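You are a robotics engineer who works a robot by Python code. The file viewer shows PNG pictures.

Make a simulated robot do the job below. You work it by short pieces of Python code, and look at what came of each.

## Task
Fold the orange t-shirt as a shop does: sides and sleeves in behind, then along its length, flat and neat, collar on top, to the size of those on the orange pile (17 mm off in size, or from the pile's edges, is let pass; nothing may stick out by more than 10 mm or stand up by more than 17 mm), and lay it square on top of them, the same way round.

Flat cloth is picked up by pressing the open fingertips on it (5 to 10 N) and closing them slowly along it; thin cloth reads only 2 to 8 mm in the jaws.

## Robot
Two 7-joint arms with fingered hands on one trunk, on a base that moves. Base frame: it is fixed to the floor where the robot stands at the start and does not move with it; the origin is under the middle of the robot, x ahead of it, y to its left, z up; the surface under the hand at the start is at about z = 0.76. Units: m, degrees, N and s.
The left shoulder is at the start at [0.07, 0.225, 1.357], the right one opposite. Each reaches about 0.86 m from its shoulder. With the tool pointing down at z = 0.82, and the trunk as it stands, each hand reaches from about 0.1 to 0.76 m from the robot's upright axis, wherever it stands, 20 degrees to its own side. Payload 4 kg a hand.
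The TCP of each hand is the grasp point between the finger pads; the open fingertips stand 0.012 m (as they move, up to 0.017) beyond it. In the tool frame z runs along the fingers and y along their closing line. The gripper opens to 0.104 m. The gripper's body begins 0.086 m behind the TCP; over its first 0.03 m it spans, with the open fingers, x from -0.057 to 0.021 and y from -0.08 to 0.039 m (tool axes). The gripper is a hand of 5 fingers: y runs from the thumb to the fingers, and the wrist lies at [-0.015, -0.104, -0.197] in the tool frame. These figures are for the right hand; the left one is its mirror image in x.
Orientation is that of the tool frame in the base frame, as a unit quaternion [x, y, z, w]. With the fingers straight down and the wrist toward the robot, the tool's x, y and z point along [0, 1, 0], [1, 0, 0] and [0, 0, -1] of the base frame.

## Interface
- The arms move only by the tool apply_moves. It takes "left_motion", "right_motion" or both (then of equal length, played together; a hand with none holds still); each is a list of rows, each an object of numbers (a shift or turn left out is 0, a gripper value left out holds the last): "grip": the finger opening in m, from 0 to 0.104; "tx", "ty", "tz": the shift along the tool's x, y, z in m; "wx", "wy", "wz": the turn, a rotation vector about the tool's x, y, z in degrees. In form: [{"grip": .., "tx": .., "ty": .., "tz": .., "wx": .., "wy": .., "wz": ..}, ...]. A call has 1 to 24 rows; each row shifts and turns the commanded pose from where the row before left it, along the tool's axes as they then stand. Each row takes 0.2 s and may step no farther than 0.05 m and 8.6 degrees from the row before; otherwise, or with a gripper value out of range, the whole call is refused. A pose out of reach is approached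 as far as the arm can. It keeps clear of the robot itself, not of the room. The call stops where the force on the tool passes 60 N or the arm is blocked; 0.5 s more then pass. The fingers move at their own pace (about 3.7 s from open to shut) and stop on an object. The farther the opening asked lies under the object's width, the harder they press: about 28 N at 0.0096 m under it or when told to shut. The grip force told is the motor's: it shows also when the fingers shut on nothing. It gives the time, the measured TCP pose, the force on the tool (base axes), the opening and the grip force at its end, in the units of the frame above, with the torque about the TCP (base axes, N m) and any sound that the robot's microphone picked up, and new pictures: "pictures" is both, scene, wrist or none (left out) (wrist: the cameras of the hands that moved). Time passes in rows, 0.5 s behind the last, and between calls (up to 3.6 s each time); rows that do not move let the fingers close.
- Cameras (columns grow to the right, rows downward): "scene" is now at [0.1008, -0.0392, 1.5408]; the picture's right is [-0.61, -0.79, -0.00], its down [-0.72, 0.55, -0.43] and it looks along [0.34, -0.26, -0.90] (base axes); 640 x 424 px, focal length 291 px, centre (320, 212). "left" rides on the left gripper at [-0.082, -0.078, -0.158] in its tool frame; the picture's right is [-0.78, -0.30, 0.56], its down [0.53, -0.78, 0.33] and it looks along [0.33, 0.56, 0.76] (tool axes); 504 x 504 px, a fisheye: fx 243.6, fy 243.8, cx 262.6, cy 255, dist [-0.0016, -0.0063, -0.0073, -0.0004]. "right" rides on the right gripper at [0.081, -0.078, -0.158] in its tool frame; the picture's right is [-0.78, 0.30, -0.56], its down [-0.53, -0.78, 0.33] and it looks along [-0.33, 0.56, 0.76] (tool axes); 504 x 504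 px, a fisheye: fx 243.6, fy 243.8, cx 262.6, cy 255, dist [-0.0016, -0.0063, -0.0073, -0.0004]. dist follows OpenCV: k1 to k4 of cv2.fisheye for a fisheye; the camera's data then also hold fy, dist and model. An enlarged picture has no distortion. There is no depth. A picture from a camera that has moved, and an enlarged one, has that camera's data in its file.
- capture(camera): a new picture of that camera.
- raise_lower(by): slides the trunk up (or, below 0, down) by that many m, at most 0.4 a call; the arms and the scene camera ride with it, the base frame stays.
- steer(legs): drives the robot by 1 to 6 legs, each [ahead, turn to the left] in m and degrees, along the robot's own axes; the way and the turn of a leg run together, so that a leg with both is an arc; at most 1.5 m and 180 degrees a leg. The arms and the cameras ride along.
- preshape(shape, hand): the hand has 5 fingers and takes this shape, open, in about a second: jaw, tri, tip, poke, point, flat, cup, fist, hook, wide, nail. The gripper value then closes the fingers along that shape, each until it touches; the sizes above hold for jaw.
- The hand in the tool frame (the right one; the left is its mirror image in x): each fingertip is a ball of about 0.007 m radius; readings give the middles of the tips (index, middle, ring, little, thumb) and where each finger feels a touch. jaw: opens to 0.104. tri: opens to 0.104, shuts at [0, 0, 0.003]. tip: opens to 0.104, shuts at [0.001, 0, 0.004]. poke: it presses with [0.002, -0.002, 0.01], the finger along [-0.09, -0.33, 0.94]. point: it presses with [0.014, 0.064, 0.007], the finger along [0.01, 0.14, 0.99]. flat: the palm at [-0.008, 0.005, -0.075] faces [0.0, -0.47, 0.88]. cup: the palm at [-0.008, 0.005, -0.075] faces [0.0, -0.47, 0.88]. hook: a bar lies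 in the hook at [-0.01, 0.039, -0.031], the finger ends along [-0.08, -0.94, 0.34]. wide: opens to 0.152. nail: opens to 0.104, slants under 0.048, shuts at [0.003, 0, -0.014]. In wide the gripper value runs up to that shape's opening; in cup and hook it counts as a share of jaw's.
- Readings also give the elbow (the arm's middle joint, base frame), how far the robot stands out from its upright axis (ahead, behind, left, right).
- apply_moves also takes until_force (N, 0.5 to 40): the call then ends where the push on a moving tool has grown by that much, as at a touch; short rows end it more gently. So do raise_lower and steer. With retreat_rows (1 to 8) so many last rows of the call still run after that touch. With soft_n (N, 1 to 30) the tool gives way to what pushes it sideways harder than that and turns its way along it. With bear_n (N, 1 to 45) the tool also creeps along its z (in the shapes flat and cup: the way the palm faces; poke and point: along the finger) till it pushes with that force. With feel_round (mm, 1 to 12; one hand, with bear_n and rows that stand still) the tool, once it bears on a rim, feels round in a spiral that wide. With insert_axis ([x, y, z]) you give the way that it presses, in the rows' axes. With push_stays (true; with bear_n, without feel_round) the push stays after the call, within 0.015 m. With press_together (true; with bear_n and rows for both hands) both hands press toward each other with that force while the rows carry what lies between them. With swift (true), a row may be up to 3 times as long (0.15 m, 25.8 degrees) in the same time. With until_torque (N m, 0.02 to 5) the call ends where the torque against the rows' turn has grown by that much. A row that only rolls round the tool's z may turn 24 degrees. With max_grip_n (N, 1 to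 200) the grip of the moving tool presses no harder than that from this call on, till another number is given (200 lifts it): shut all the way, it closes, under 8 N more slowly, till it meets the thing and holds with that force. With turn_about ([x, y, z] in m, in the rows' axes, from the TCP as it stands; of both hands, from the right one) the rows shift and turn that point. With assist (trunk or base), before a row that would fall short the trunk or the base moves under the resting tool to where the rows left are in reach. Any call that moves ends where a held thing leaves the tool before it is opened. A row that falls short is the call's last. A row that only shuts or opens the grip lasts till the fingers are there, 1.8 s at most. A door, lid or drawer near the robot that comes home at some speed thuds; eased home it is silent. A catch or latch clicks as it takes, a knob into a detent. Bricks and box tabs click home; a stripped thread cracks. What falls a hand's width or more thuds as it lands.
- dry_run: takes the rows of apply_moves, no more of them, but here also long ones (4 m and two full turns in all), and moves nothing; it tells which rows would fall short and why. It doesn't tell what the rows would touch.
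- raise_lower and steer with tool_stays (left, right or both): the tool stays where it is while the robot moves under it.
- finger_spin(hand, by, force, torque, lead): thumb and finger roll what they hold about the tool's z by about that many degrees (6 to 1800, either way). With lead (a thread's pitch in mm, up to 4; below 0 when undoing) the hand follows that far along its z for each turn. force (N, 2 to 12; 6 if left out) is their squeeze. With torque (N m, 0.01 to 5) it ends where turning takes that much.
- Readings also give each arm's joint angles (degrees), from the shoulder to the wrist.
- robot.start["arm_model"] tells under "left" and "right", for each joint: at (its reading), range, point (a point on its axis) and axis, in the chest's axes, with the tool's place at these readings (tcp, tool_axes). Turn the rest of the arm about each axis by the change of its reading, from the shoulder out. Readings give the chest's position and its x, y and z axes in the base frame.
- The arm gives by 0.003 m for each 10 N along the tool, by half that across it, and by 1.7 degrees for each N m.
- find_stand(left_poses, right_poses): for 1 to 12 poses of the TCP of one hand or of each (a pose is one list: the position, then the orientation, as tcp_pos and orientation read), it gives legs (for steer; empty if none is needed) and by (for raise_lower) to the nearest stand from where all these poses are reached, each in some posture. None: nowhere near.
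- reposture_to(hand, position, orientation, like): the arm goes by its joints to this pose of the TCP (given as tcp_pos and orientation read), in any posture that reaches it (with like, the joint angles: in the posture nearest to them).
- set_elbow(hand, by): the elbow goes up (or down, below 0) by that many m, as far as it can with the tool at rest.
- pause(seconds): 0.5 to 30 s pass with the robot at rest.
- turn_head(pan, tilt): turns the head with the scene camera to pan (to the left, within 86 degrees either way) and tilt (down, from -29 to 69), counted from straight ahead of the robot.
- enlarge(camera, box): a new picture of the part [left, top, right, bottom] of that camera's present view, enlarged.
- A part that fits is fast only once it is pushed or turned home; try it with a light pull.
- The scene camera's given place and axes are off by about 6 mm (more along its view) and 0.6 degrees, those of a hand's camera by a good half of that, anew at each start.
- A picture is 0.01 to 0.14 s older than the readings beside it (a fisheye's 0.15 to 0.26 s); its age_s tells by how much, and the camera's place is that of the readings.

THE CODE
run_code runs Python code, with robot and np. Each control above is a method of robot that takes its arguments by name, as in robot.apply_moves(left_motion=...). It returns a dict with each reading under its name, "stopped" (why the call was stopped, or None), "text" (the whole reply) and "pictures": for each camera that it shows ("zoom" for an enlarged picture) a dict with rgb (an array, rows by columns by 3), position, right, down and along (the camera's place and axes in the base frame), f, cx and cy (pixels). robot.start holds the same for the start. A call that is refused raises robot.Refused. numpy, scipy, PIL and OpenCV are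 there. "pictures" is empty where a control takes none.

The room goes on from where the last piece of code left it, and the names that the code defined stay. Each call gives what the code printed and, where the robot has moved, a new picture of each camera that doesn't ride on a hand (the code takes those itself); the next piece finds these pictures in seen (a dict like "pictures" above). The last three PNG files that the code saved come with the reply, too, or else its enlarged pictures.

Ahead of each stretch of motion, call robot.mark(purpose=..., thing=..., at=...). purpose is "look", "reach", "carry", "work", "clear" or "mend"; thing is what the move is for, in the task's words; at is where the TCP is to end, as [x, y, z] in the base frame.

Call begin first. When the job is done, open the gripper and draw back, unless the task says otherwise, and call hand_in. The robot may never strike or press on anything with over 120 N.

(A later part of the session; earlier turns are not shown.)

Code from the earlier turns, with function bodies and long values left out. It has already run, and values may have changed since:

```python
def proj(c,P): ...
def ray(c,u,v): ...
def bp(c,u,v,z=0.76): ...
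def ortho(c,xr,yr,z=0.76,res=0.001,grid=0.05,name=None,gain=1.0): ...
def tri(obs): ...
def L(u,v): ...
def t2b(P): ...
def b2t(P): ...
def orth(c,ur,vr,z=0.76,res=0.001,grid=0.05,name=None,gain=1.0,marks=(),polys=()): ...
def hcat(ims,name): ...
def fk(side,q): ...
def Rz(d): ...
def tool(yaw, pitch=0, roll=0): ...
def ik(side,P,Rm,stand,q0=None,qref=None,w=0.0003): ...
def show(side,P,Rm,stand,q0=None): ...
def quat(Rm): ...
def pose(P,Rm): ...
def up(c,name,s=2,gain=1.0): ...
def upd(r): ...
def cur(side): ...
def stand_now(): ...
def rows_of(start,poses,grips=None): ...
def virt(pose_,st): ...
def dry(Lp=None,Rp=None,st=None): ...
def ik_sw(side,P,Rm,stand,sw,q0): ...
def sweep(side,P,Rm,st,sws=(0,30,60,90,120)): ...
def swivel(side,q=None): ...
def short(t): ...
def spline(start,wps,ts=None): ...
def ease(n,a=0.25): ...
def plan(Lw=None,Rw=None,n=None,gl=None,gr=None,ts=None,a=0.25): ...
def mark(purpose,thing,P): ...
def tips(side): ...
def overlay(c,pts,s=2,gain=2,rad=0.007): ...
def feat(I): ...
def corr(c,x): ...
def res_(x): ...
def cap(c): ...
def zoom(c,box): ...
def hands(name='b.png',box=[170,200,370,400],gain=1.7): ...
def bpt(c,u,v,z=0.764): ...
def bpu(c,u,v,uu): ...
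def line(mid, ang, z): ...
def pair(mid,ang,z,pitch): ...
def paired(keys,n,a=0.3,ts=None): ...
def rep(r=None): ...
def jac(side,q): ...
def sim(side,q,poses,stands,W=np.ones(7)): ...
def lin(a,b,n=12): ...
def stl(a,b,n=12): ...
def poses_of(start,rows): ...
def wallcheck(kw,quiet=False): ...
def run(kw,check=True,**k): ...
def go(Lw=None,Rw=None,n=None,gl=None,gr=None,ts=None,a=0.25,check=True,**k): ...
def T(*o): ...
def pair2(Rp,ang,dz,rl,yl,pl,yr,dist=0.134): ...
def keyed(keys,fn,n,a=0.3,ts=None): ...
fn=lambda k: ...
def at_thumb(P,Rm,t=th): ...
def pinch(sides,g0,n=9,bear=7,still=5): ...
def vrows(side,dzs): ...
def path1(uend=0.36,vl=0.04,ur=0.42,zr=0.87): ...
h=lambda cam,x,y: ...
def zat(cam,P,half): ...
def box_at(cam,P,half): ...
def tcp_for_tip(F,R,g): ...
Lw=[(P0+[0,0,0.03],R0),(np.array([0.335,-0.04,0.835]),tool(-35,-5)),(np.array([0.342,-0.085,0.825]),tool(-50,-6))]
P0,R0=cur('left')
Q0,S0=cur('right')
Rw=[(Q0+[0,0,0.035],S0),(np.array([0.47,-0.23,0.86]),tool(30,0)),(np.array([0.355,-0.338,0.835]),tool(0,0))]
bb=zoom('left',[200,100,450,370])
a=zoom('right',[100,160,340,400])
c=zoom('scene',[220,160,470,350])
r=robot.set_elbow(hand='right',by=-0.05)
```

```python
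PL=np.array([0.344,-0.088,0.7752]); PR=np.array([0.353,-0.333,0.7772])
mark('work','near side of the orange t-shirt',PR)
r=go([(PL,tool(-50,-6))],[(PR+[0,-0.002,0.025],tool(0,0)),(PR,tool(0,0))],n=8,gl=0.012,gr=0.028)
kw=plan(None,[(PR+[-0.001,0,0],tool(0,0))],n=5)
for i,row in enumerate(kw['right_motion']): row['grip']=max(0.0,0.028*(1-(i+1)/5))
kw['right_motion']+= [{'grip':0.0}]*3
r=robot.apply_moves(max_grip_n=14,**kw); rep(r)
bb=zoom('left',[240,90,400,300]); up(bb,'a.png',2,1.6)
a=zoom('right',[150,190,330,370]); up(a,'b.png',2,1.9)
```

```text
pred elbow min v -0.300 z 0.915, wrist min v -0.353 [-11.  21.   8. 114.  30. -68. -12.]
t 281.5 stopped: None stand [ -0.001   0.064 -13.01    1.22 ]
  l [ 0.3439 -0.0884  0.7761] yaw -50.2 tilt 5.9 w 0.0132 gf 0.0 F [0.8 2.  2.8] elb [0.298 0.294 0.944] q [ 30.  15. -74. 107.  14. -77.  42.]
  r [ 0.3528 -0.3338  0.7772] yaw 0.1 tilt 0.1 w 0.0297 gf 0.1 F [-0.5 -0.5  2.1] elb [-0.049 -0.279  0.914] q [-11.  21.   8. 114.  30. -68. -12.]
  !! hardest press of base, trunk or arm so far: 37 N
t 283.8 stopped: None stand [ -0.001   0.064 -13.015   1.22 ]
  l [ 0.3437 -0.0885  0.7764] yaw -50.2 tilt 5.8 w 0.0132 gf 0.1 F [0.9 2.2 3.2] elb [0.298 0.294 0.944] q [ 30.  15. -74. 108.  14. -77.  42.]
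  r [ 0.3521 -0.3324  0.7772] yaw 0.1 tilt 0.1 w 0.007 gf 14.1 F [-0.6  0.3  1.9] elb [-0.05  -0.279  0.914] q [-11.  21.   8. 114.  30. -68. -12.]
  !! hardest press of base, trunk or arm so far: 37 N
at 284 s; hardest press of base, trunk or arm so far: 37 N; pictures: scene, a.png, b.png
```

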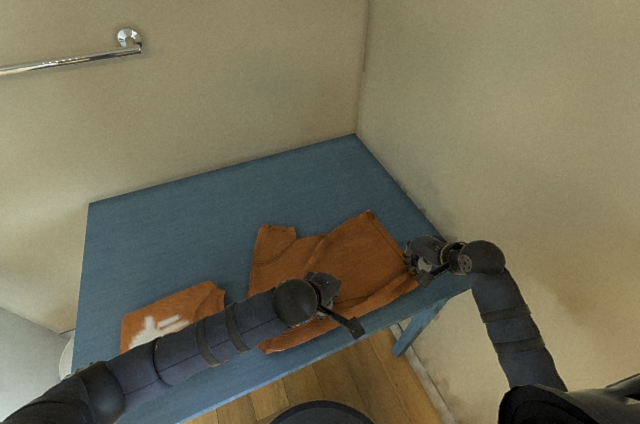

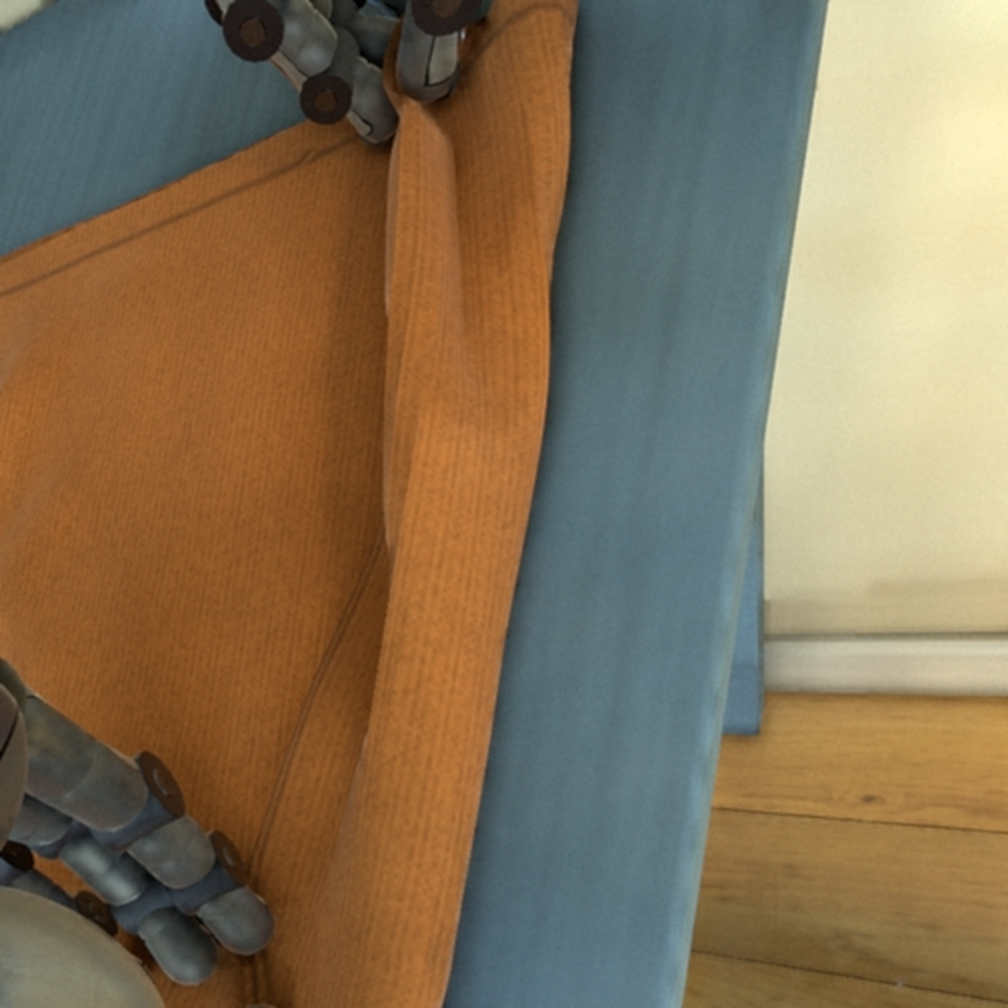

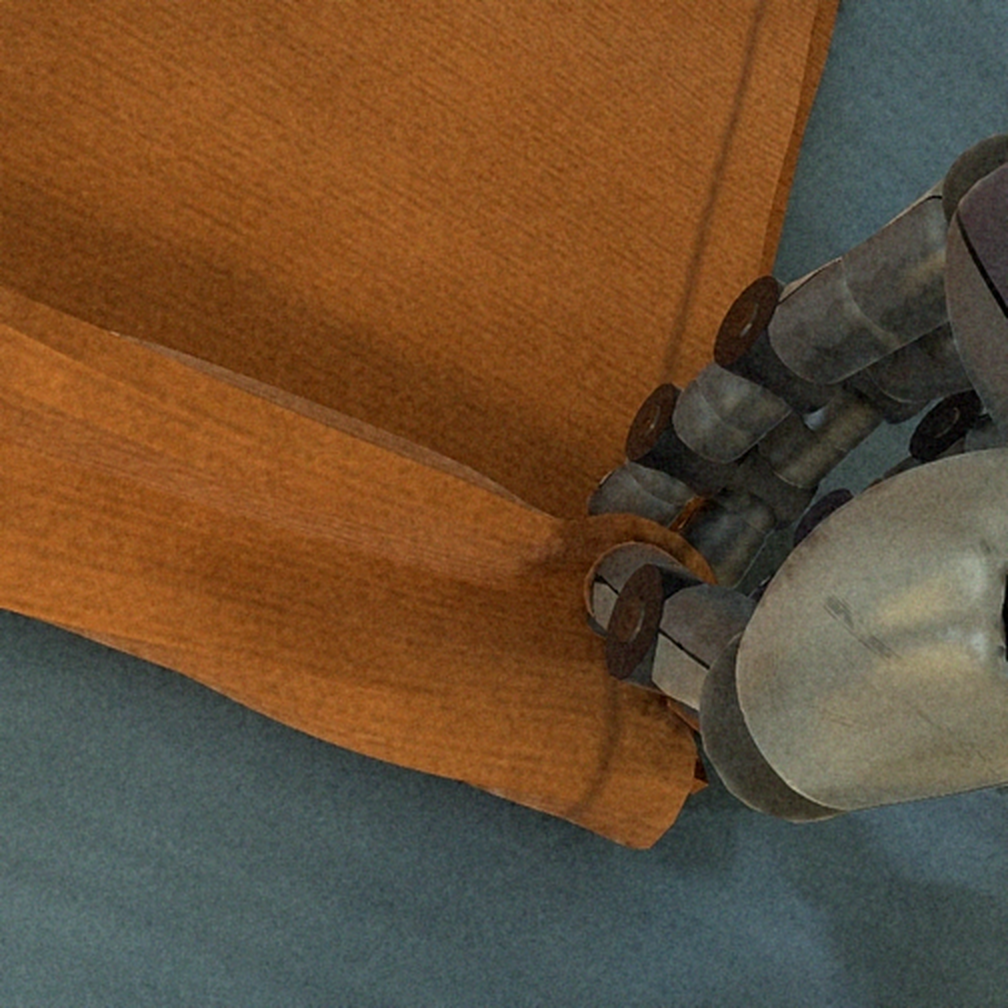

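```python
PR=np.array([0.355,-0.347,0.790])
mark('work','near side of the orange t-shirt',PR)
r=go([(np.array([0.344,-0.088,0.7742]),tool(-50,-6))],[(PR,tool(0,0))],n=8)
bb=zoom('left',[240,70,420,300]); up(bb,'a.png',2,1.6)
a=zoom('right',[60,130,330,370]); up(a,'b.png',2,1.9)
c=zoom('scene',[220,160,470,350]); 
o=orth(c,(0.25,0.74),(-0.42,0.16),0.764,0.0004,0.05,'c.png',1.3)
```

```text
pred elbow min v -0.290 z 0.915, wrist min v -0.362 [-10.  23.  10. 114.  32. -70. -12.]
t 285.7 stopped: None stand [ -0.001   0.064 -13.015   1.22 ]
  l [ 0.3442 -0.0886  0.776 ] yaw -50.2 tilt 6.1 w 0.0126 gf 0.1 F [0.7 0.7 6.1] elb [0.298 0.293 0.944] q [ 31.  15. -74. 107.  14. -77.  42.]
  r [ 0.3547 -0.3473  0.7899] yaw 0.1 tilt 0.1 w 0.0059 gf 14.3 F [-0.3  1.8 -0.9] elb [-0.044 -0.292  0.918] q [-10.  23.  10. 114.  32. -70. -12.]
  !! hardest press of base, trunk or arm so far: 37 N
at 286 s; hardest press of base, trunk or arm so far: 37 N; pictures: scene, a.png, b.png, c.png
```

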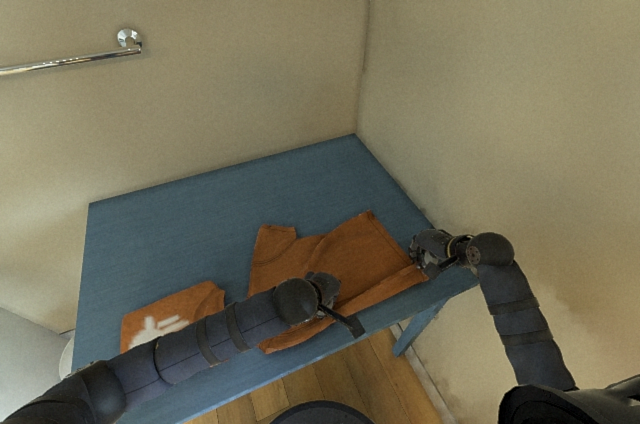

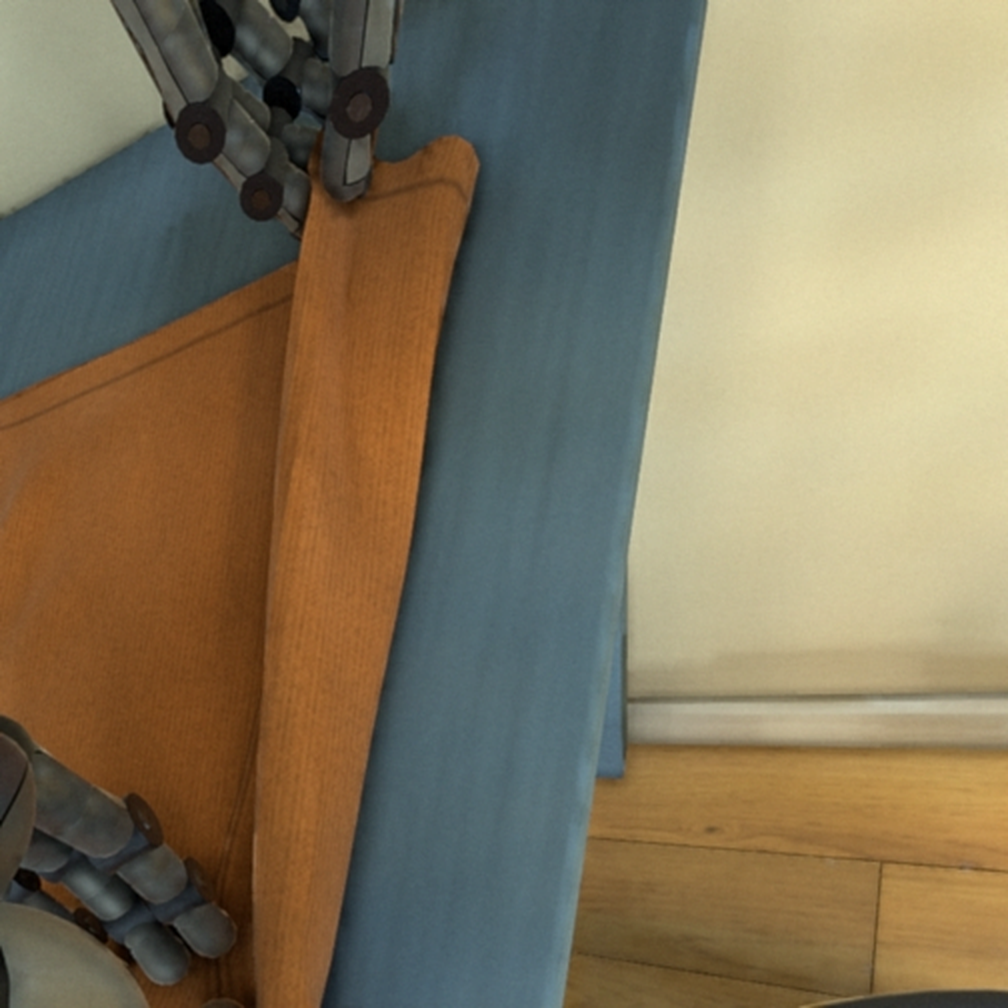

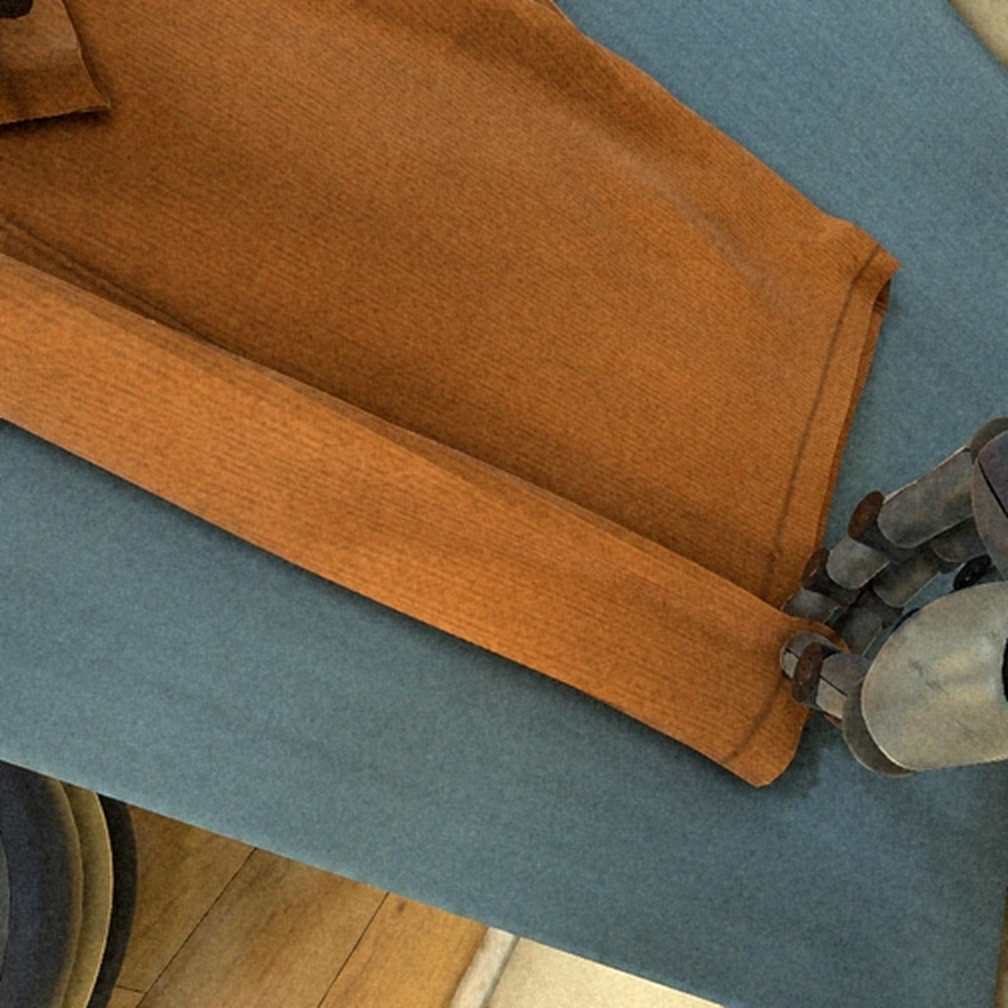

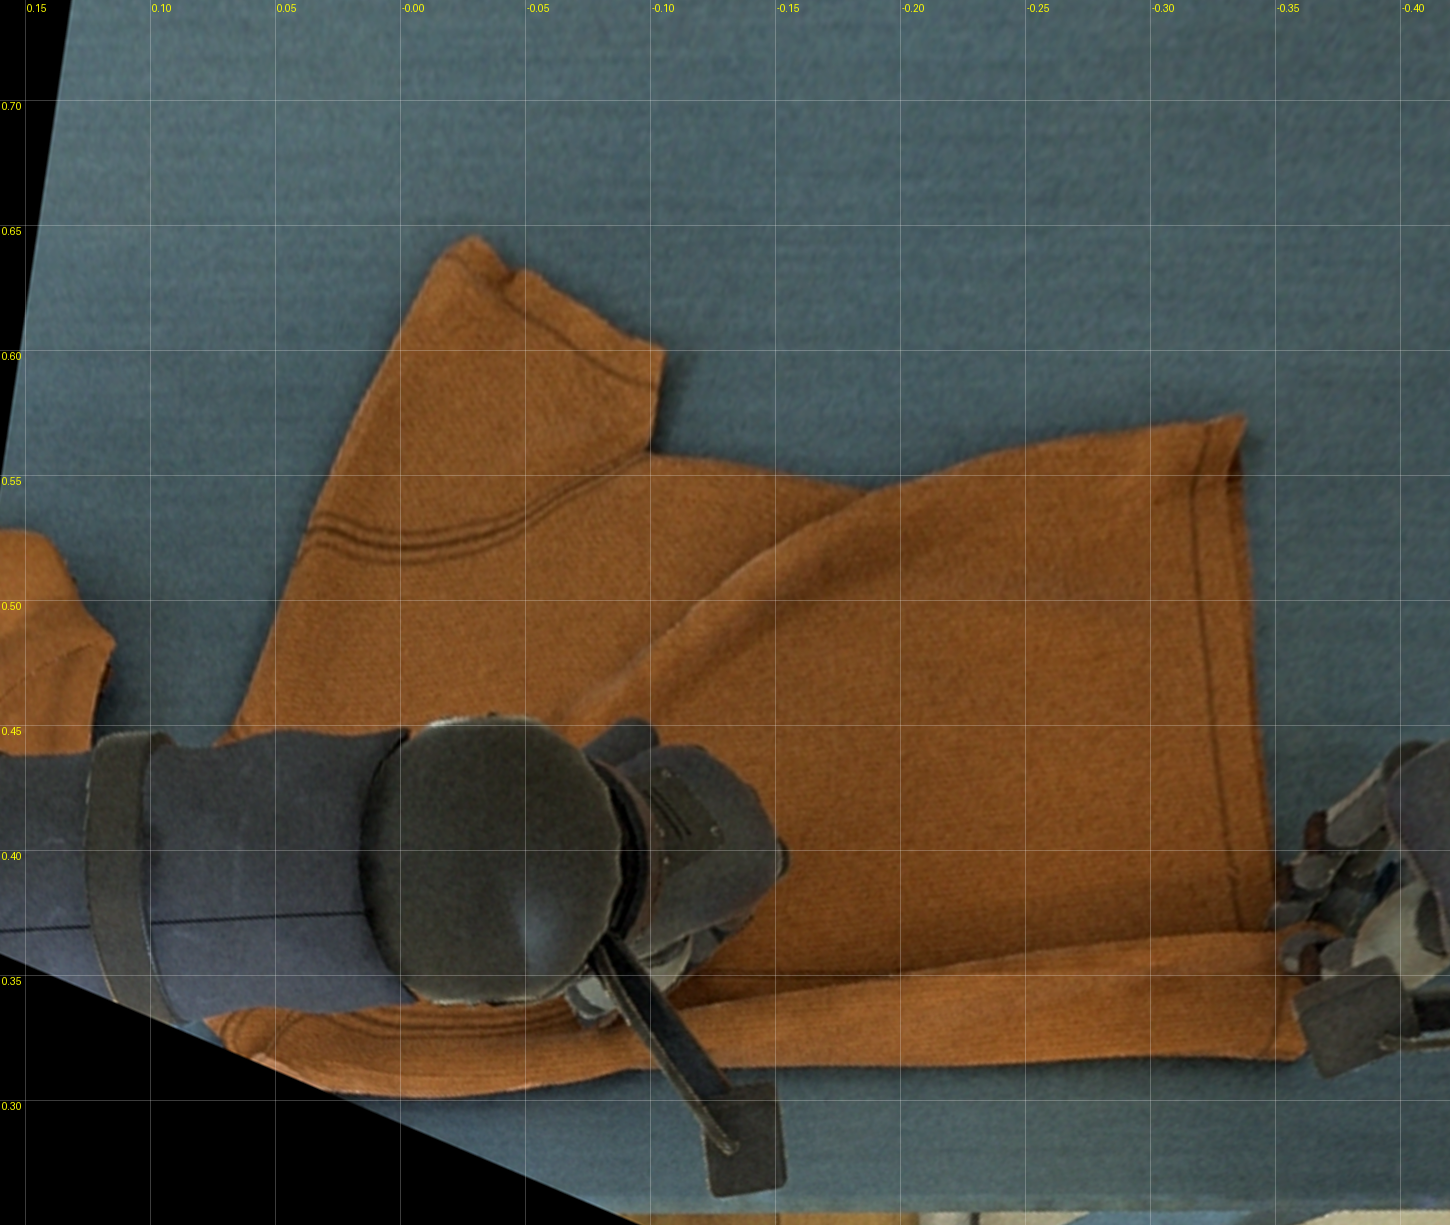

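```python
PR=np.array([0.353,-0.338,0.777])
mark('clear','near side of the orange t-shirt',PR)
r=go(None,[(PR,tool(0,0))],n=5)
kw=plan(None,[(np.array([0.366,-0.338,0.776]),tool(0,4)),(np.array([0.379,-0.338,0.7755]),tool(0,8))],n=6,a=0.05)
for i,row in enumerate(kw['right_motion']): row['grip']=min(0.03,0.008*(i+1))
r=robot.apply_moves(max_grip_n=200,**kw); rep(r)
P0,R0=cur('left'); Q0,S0=cur('right')
mark('reach','far side of the orange t-shirt',np.array([0.56,-0.32,0.84]))
Lw=[(P0+[0,0,0.035],R0),(np.array([0.47,-0.04,0.87]),tool(-42,0)),(np.array([0.615,-0.025,0.85]),tool(-33,0))]
Rw=[(Q0+[0.003,0,0.035],S0),(np.array([0.47,-0.328,0.86]),tool(0,2)),(np.array([0.555,-0.318,0.85]),tool(0,0))]
r=go(Lw,Rw,n=14,gl=0.042,gr=0.042)
c=zoom('scene',[220,160,470,360]); 
o=orth(c,(0.25,0.74),(-0.42,0.16),0.764,0.0004,0.05,'a.png',1.3)
bb=zoom('left',[200,180,420,400]); up(bb,'b.png',2,1.6)
a=zoom('right',[60,200,330,480]); up(a,'c.png',2,1.8)
```

```text
pred elbow min v -0.290 z 0.915, wrist min v -0.361 [-11.  21.   9. 114.  31. -68. -12.]
t 287.4 stopped: None stand [ -0.001   0.064 -13.015   1.22 ]
  l [ 0.3438 -0.0886  0.7761] yaw -50.2 tilt 6.1 w 0.0132 gf 0.1 F [0.3 1.2 6.3] elb [0.298 0.293 0.944] q [ 31.  15. -74. 107.  14. -77.  41.]
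  r [ 0.3533 -0.3373  0.7767] yaw -0.3 tilt 0.2 w 0.0059 gf 13.8 F [-0.2 -1.   1.2] elb [-0.047 -0.282  0.915] q [-11.  21.   8. 114.  30. -68. -12.]
  !! hardest press of base, trunk or arm so far: 37 N
t 289.1 stopped: None stand [ -0.002   0.064 -13.023   1.22 ]
  l [ 0.3441 -0.0883  0.7753] yaw -50.2 tilt 6.0 w 0.0132 gf 5.2 F [ 1.2 -0.5  4.4] elb [0.298 0.293 0.944] q [ 31.  15. -74. 107.  14. -77.  41.]
  r [ 0.3784 -0.3385  0.7786] yaw 0.1 tilt 7.9 w 0.0339 gf 0.0 F [-2.6 -0.7  5.7] elb [-0.047 -0.275  0.913] q [-11.  20.   9. 111.  33. -59. -16.]
  !! hardest press of base, trunk or arm so far: 37 N
  pred elbow min v -0.304 z 0.913, wrist min v -0.355 [ 28.  15.  -7.  86.  23. -75.  -7.]
t 292.4 stopped: None stand [ -0.001   0.064 -13.01    1.219]
  l [ 0.6158 -0.0244  0.847 ] yaw -33.1 tilt 0.4 w 0.0406 gf 0.0 F [-1.1  1.9  1.8] elb [0.373 0.306 1.013] q [ 47.  20. -56.  83.  30. -66.  30.]
  r [ 0.5554 -0.3182  0.8471] yaw -0.1 tilt 0.2 w 0.0412 gf 0.0 F [-1.2  0.2 -0.3] elb [ 0.158 -0.29   0.945] q [ 28.  15.  -7.  86.  22. -75.  -7.]
  !! hardest press of base, trunk or arm so far: 37 N
at 292 s; hardest press of base, trunk or arm so far: 37 N; pictures: scene, a.png, b.png, c.png
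```

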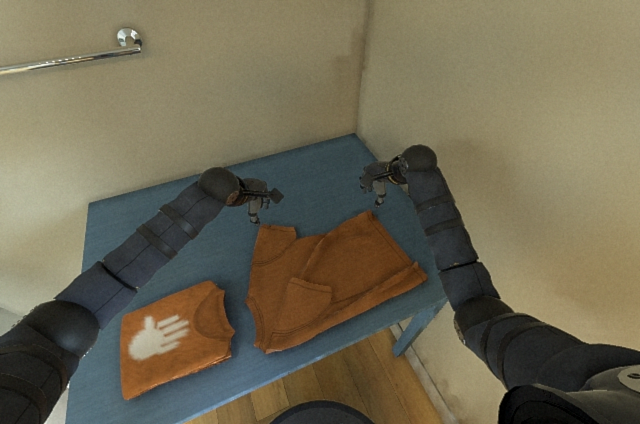

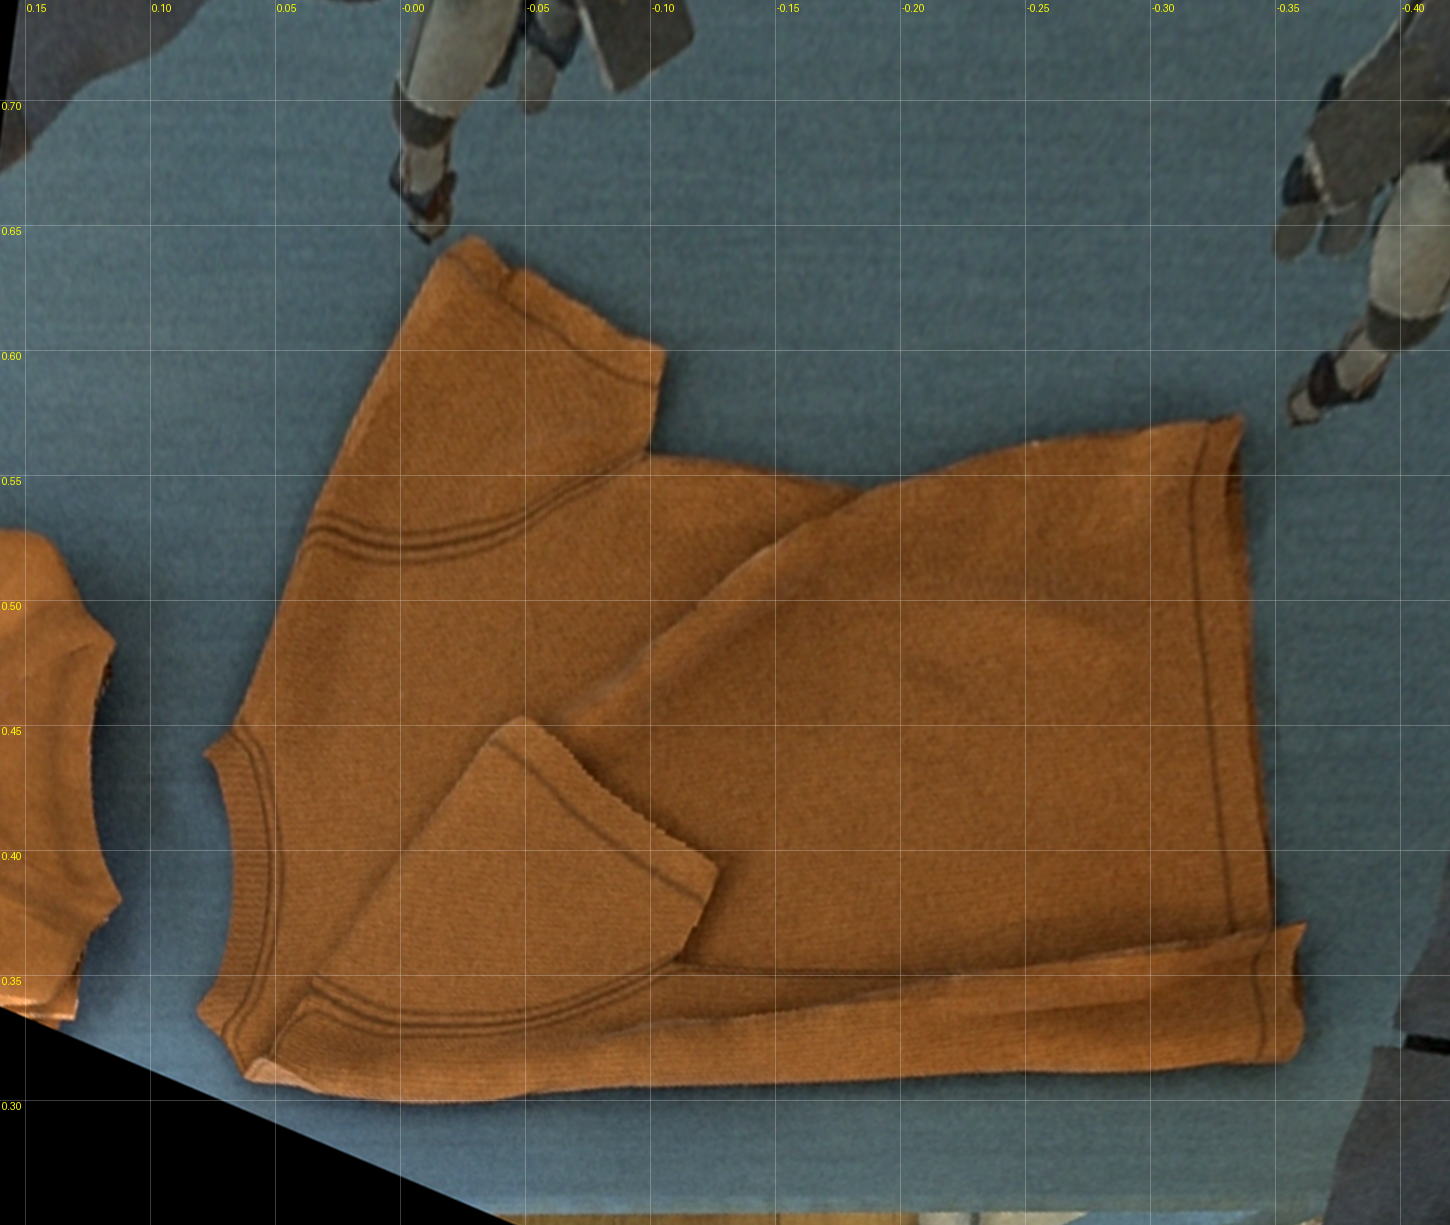

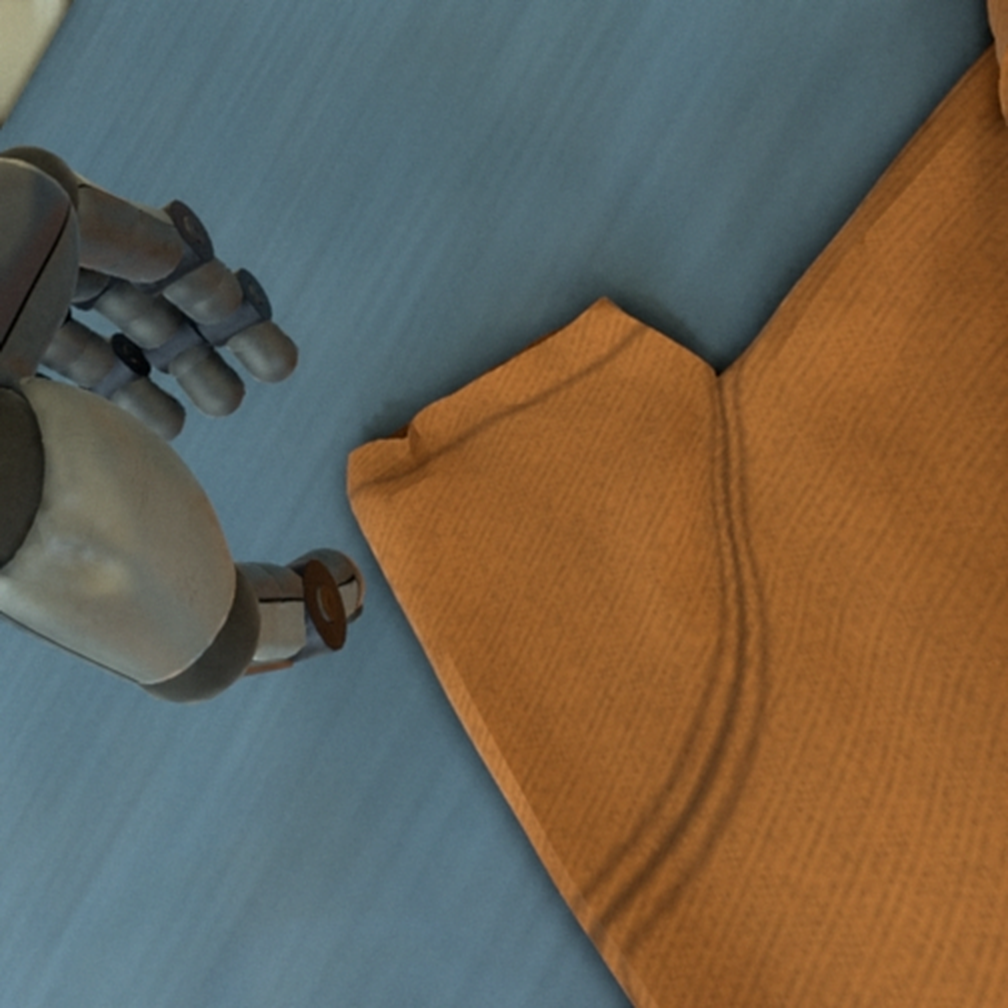

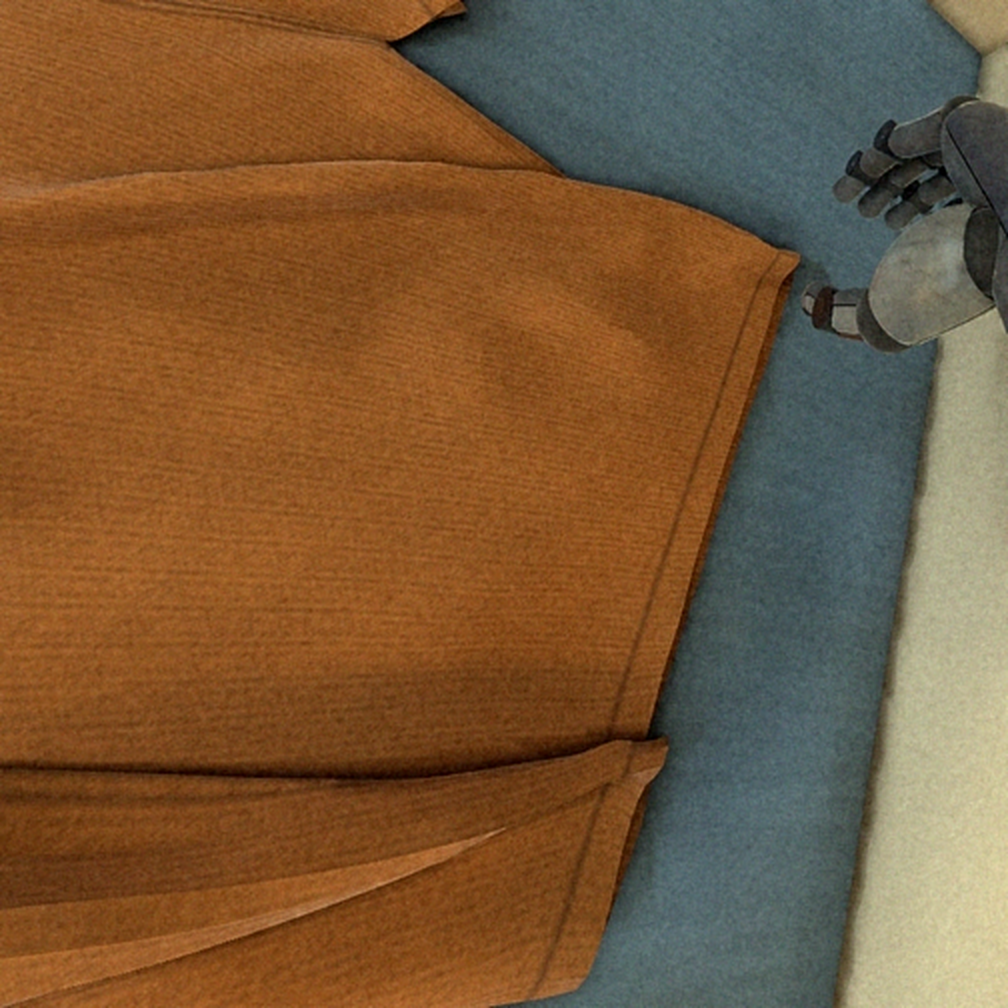

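```python
print('cuff top',bpt(bb,350/2,452/2,0.768),'low',bpt(bb,605/2,298/2,0.768),'cornerB',bpt(a,798/2,254/2,0.772))
PL=np.array([0.632,-0.047,0.776]); RL=tool(-31,0); PR=np.array([0.567,-0.314,0.776]); RR=tool(6,0)
mark('reach','far side of the orange t-shirt',PL)
r=go([(PL+[0,0,0.025],RL),(PL,RL)],[(PR+[0,0,0.025],RR),(PR,RR)],n=8,gl=0.042,gr=0.042)
r=pinch(['left','right'],0.042)
bb=zoom('left',[190,190,370,370]); up(bb,'a.png',2,1.6)
a=zoom('right',[150,190,330,370]); up(a,'b.png',2,1.9)
```

```text
cuff top [ 0.6439 -0.0285  0.768 ] low [ 0.5956 -0.1051  0.768 ] cornerB [ 0.5664 -0.3309  0.772 ]
  pred elbow min v -0.291 z 0.944, wrist min v -0.340 [ 28.  14.  -8.  73.  27. -63. -17.]
t 294.5 stopped: None stand [ -0.001   0.064 -13.015   1.219]
  l [ 0.6319 -0.0468  0.7757] yaw -30.9 tilt 0.2 w 0.0406 gf 0.2 F [1.9 1.3 1.2] elb [0.363 0.267 0.996] q [ 45.  12. -57.  67.  25. -55.  30.]
  r [ 0.5672 -0.3143  0.7765] yaw 5.8 tilt 0.1 w 0.0412 gf 0.0 F [-0.3  0.4  1.8] elb [ 0.161 -0.285  0.944] q [ 28.  14.  -9.  73.  27. -63. -16.]
  !! hardest press of base, trunk or arm so far: 37 N
t 299.8 stopped: None stand [ -0.002   0.064 -13.01    1.219]
  l [ 0.6319 -0.0468  0.7716] yaw -30.9 tilt 0.7 w 0.0062 gf 27.9 F [-0.6  2.2  7. ] elb [0.361 0.266 0.995] q [ 45.  12. -57.  66.  24. -54.  30.]
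  r [ 0.5677 -0.3141  0.7717] yaw 5.8 tilt 0.4 w 0.0048 gf 28.8 F [-1.   1.8  7.6] elb [ 0.16  -0.284  0.944] q [ 28.  14.  -9.  72.  27. -62. -17.]
  !! hardest press of base, trunk or arm so far: 37 N
   left [[-0.0079, 0.0115, 0.0024], [0.0112, 0.0101, 0.0031], [0.0281, 0.0073, 0.0011], [0.0431, 0.0091, -0.0121], [0.0002, 0.0025, -0.0019]]
   right [[0.009, 0.0088, 0.0033], [-0.0109, 0.0106, 0.0035], [-0.0276, 0.0062, 0.0002], [-0.0431, 0.0082, -0.0121], [-0.001, 0.0025, -0.0013]]
at 301 s; hardest press of base, trunk or arm so far: 37 N; pictures: scene, a.png, b.png
```

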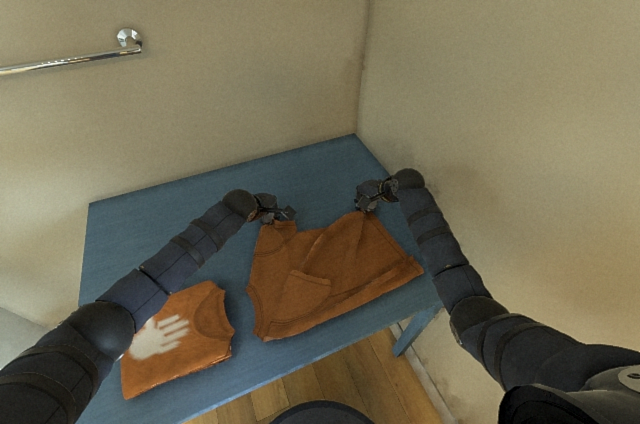

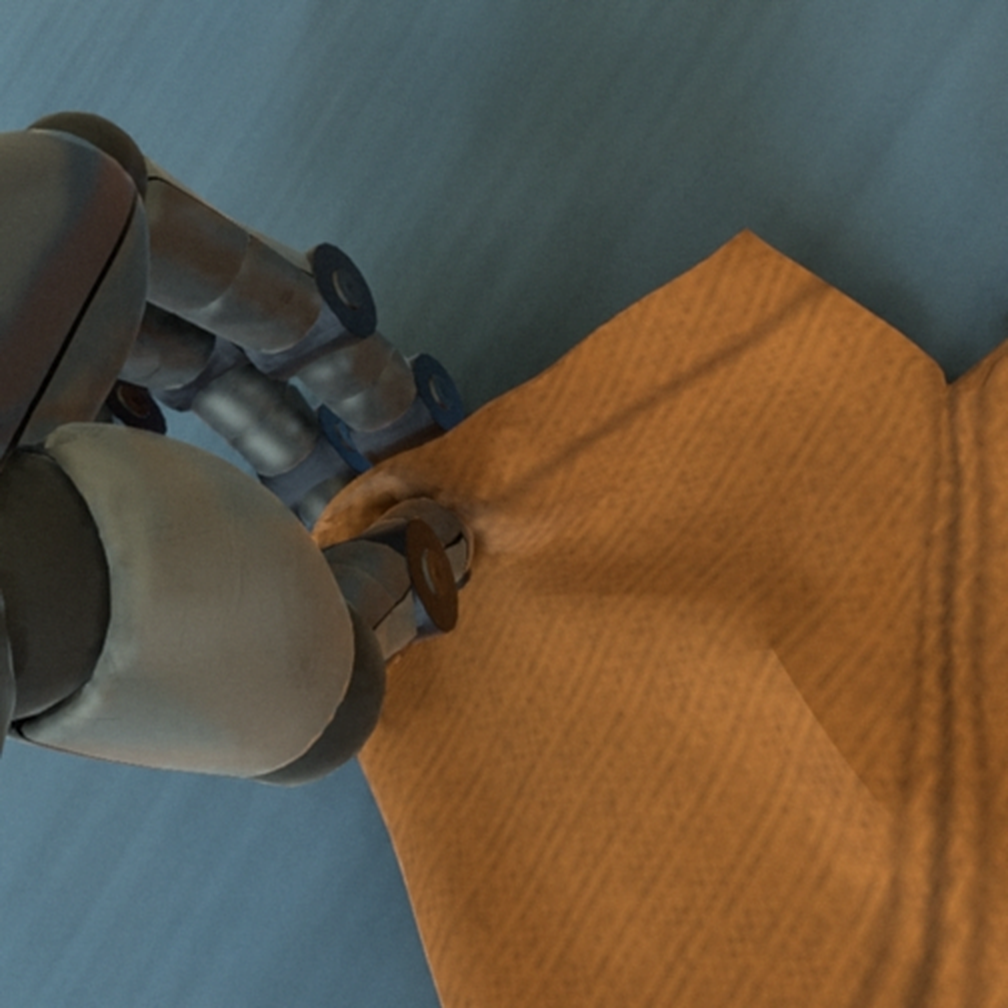

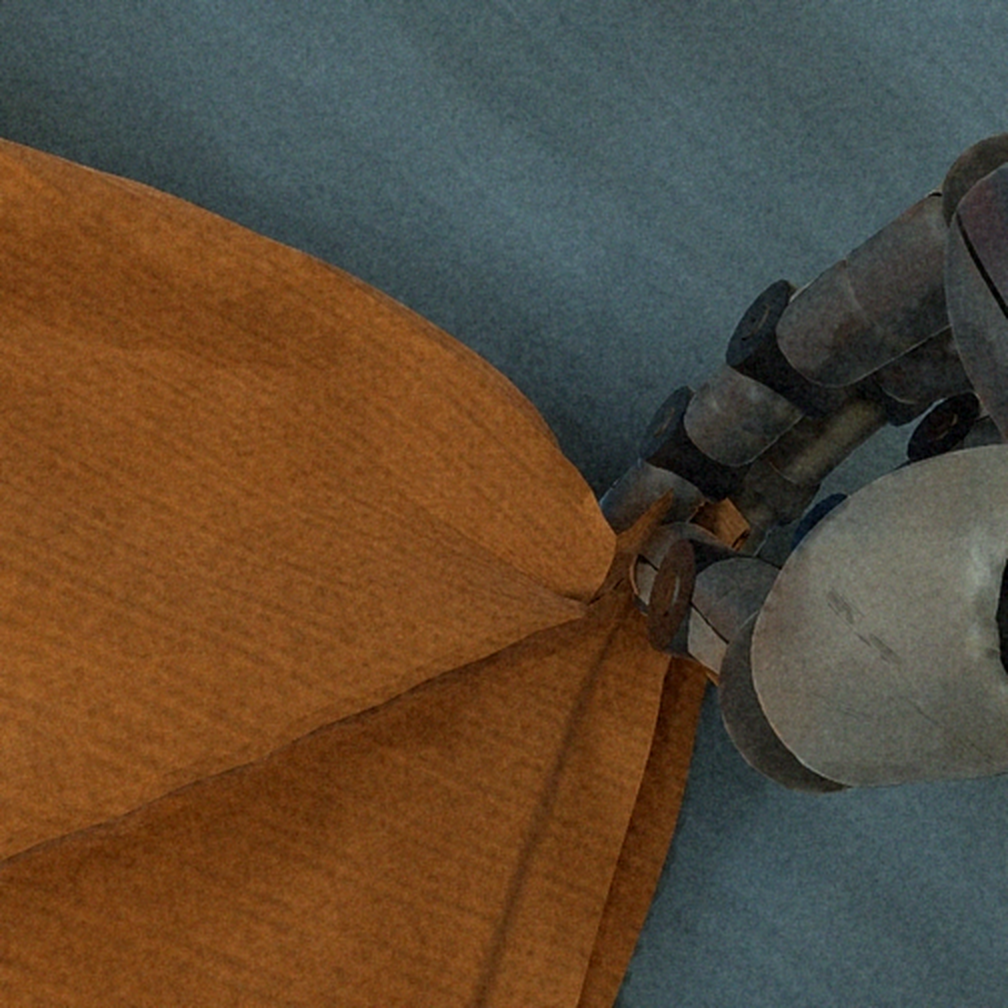

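```python
PL=np.array([0.647,-0.024,0.786]); PR=np.array([0.568,-0.334,0.784])
mark('work','far side of the orange t-shirt',PL)
r=go([(np.array([0.634,-0.044,0.784]),tool(-31,0)),(PL,tool(-30,0))],[(np.array([0.567,-0.316,0.782]),tool(6,0)),(PR,tool(2,0))],n=10)
c=zoom('scene',[220,160,470,360]); 
o=orth(c,(0.25,0.74),(-0.42,0.16),0.764,0.0004,0.05,'a.png',1.3)
up(cap('left'),'b.png',2,1.6)
a=zoom('right',[60,150,330,450]); up(a,'c.png',2,1.8)
```

```text
pred elbow min v -0.290 z 0.944, wrist min v -0.353 [ 29.  15.  -7.  72.  25. -64. -14.]
t 303.0 stopped: None stand [ -0.001   0.064 -13.015   1.219]
  l [ 0.6466 -0.0243  0.7812] yaw -30.1 tilt 0.5 w 0.0022 gf 28.6 F [-0.5  1.5 -0.3] elb [0.366 0.278 1.001] q [ 46.  15. -56.  67.  28. -55.  28.]
  r [ 0.5675 -0.3331  0.7789] yaw 2.3 tilt 0.6 w 0.0025 gf 28.2 F [-1.6  1.4 -0.3] elb [ 0.162 -0.29   0.948] q [ 28.  15.  -8.  72.  26. -64. -14.]
  !! hardest press of base, trunk or arm so far: 37 N
at 305 s; hardest press of base, trunk or arm so far: 37 N; pictures: scene, a.png, b.png, c.png
```

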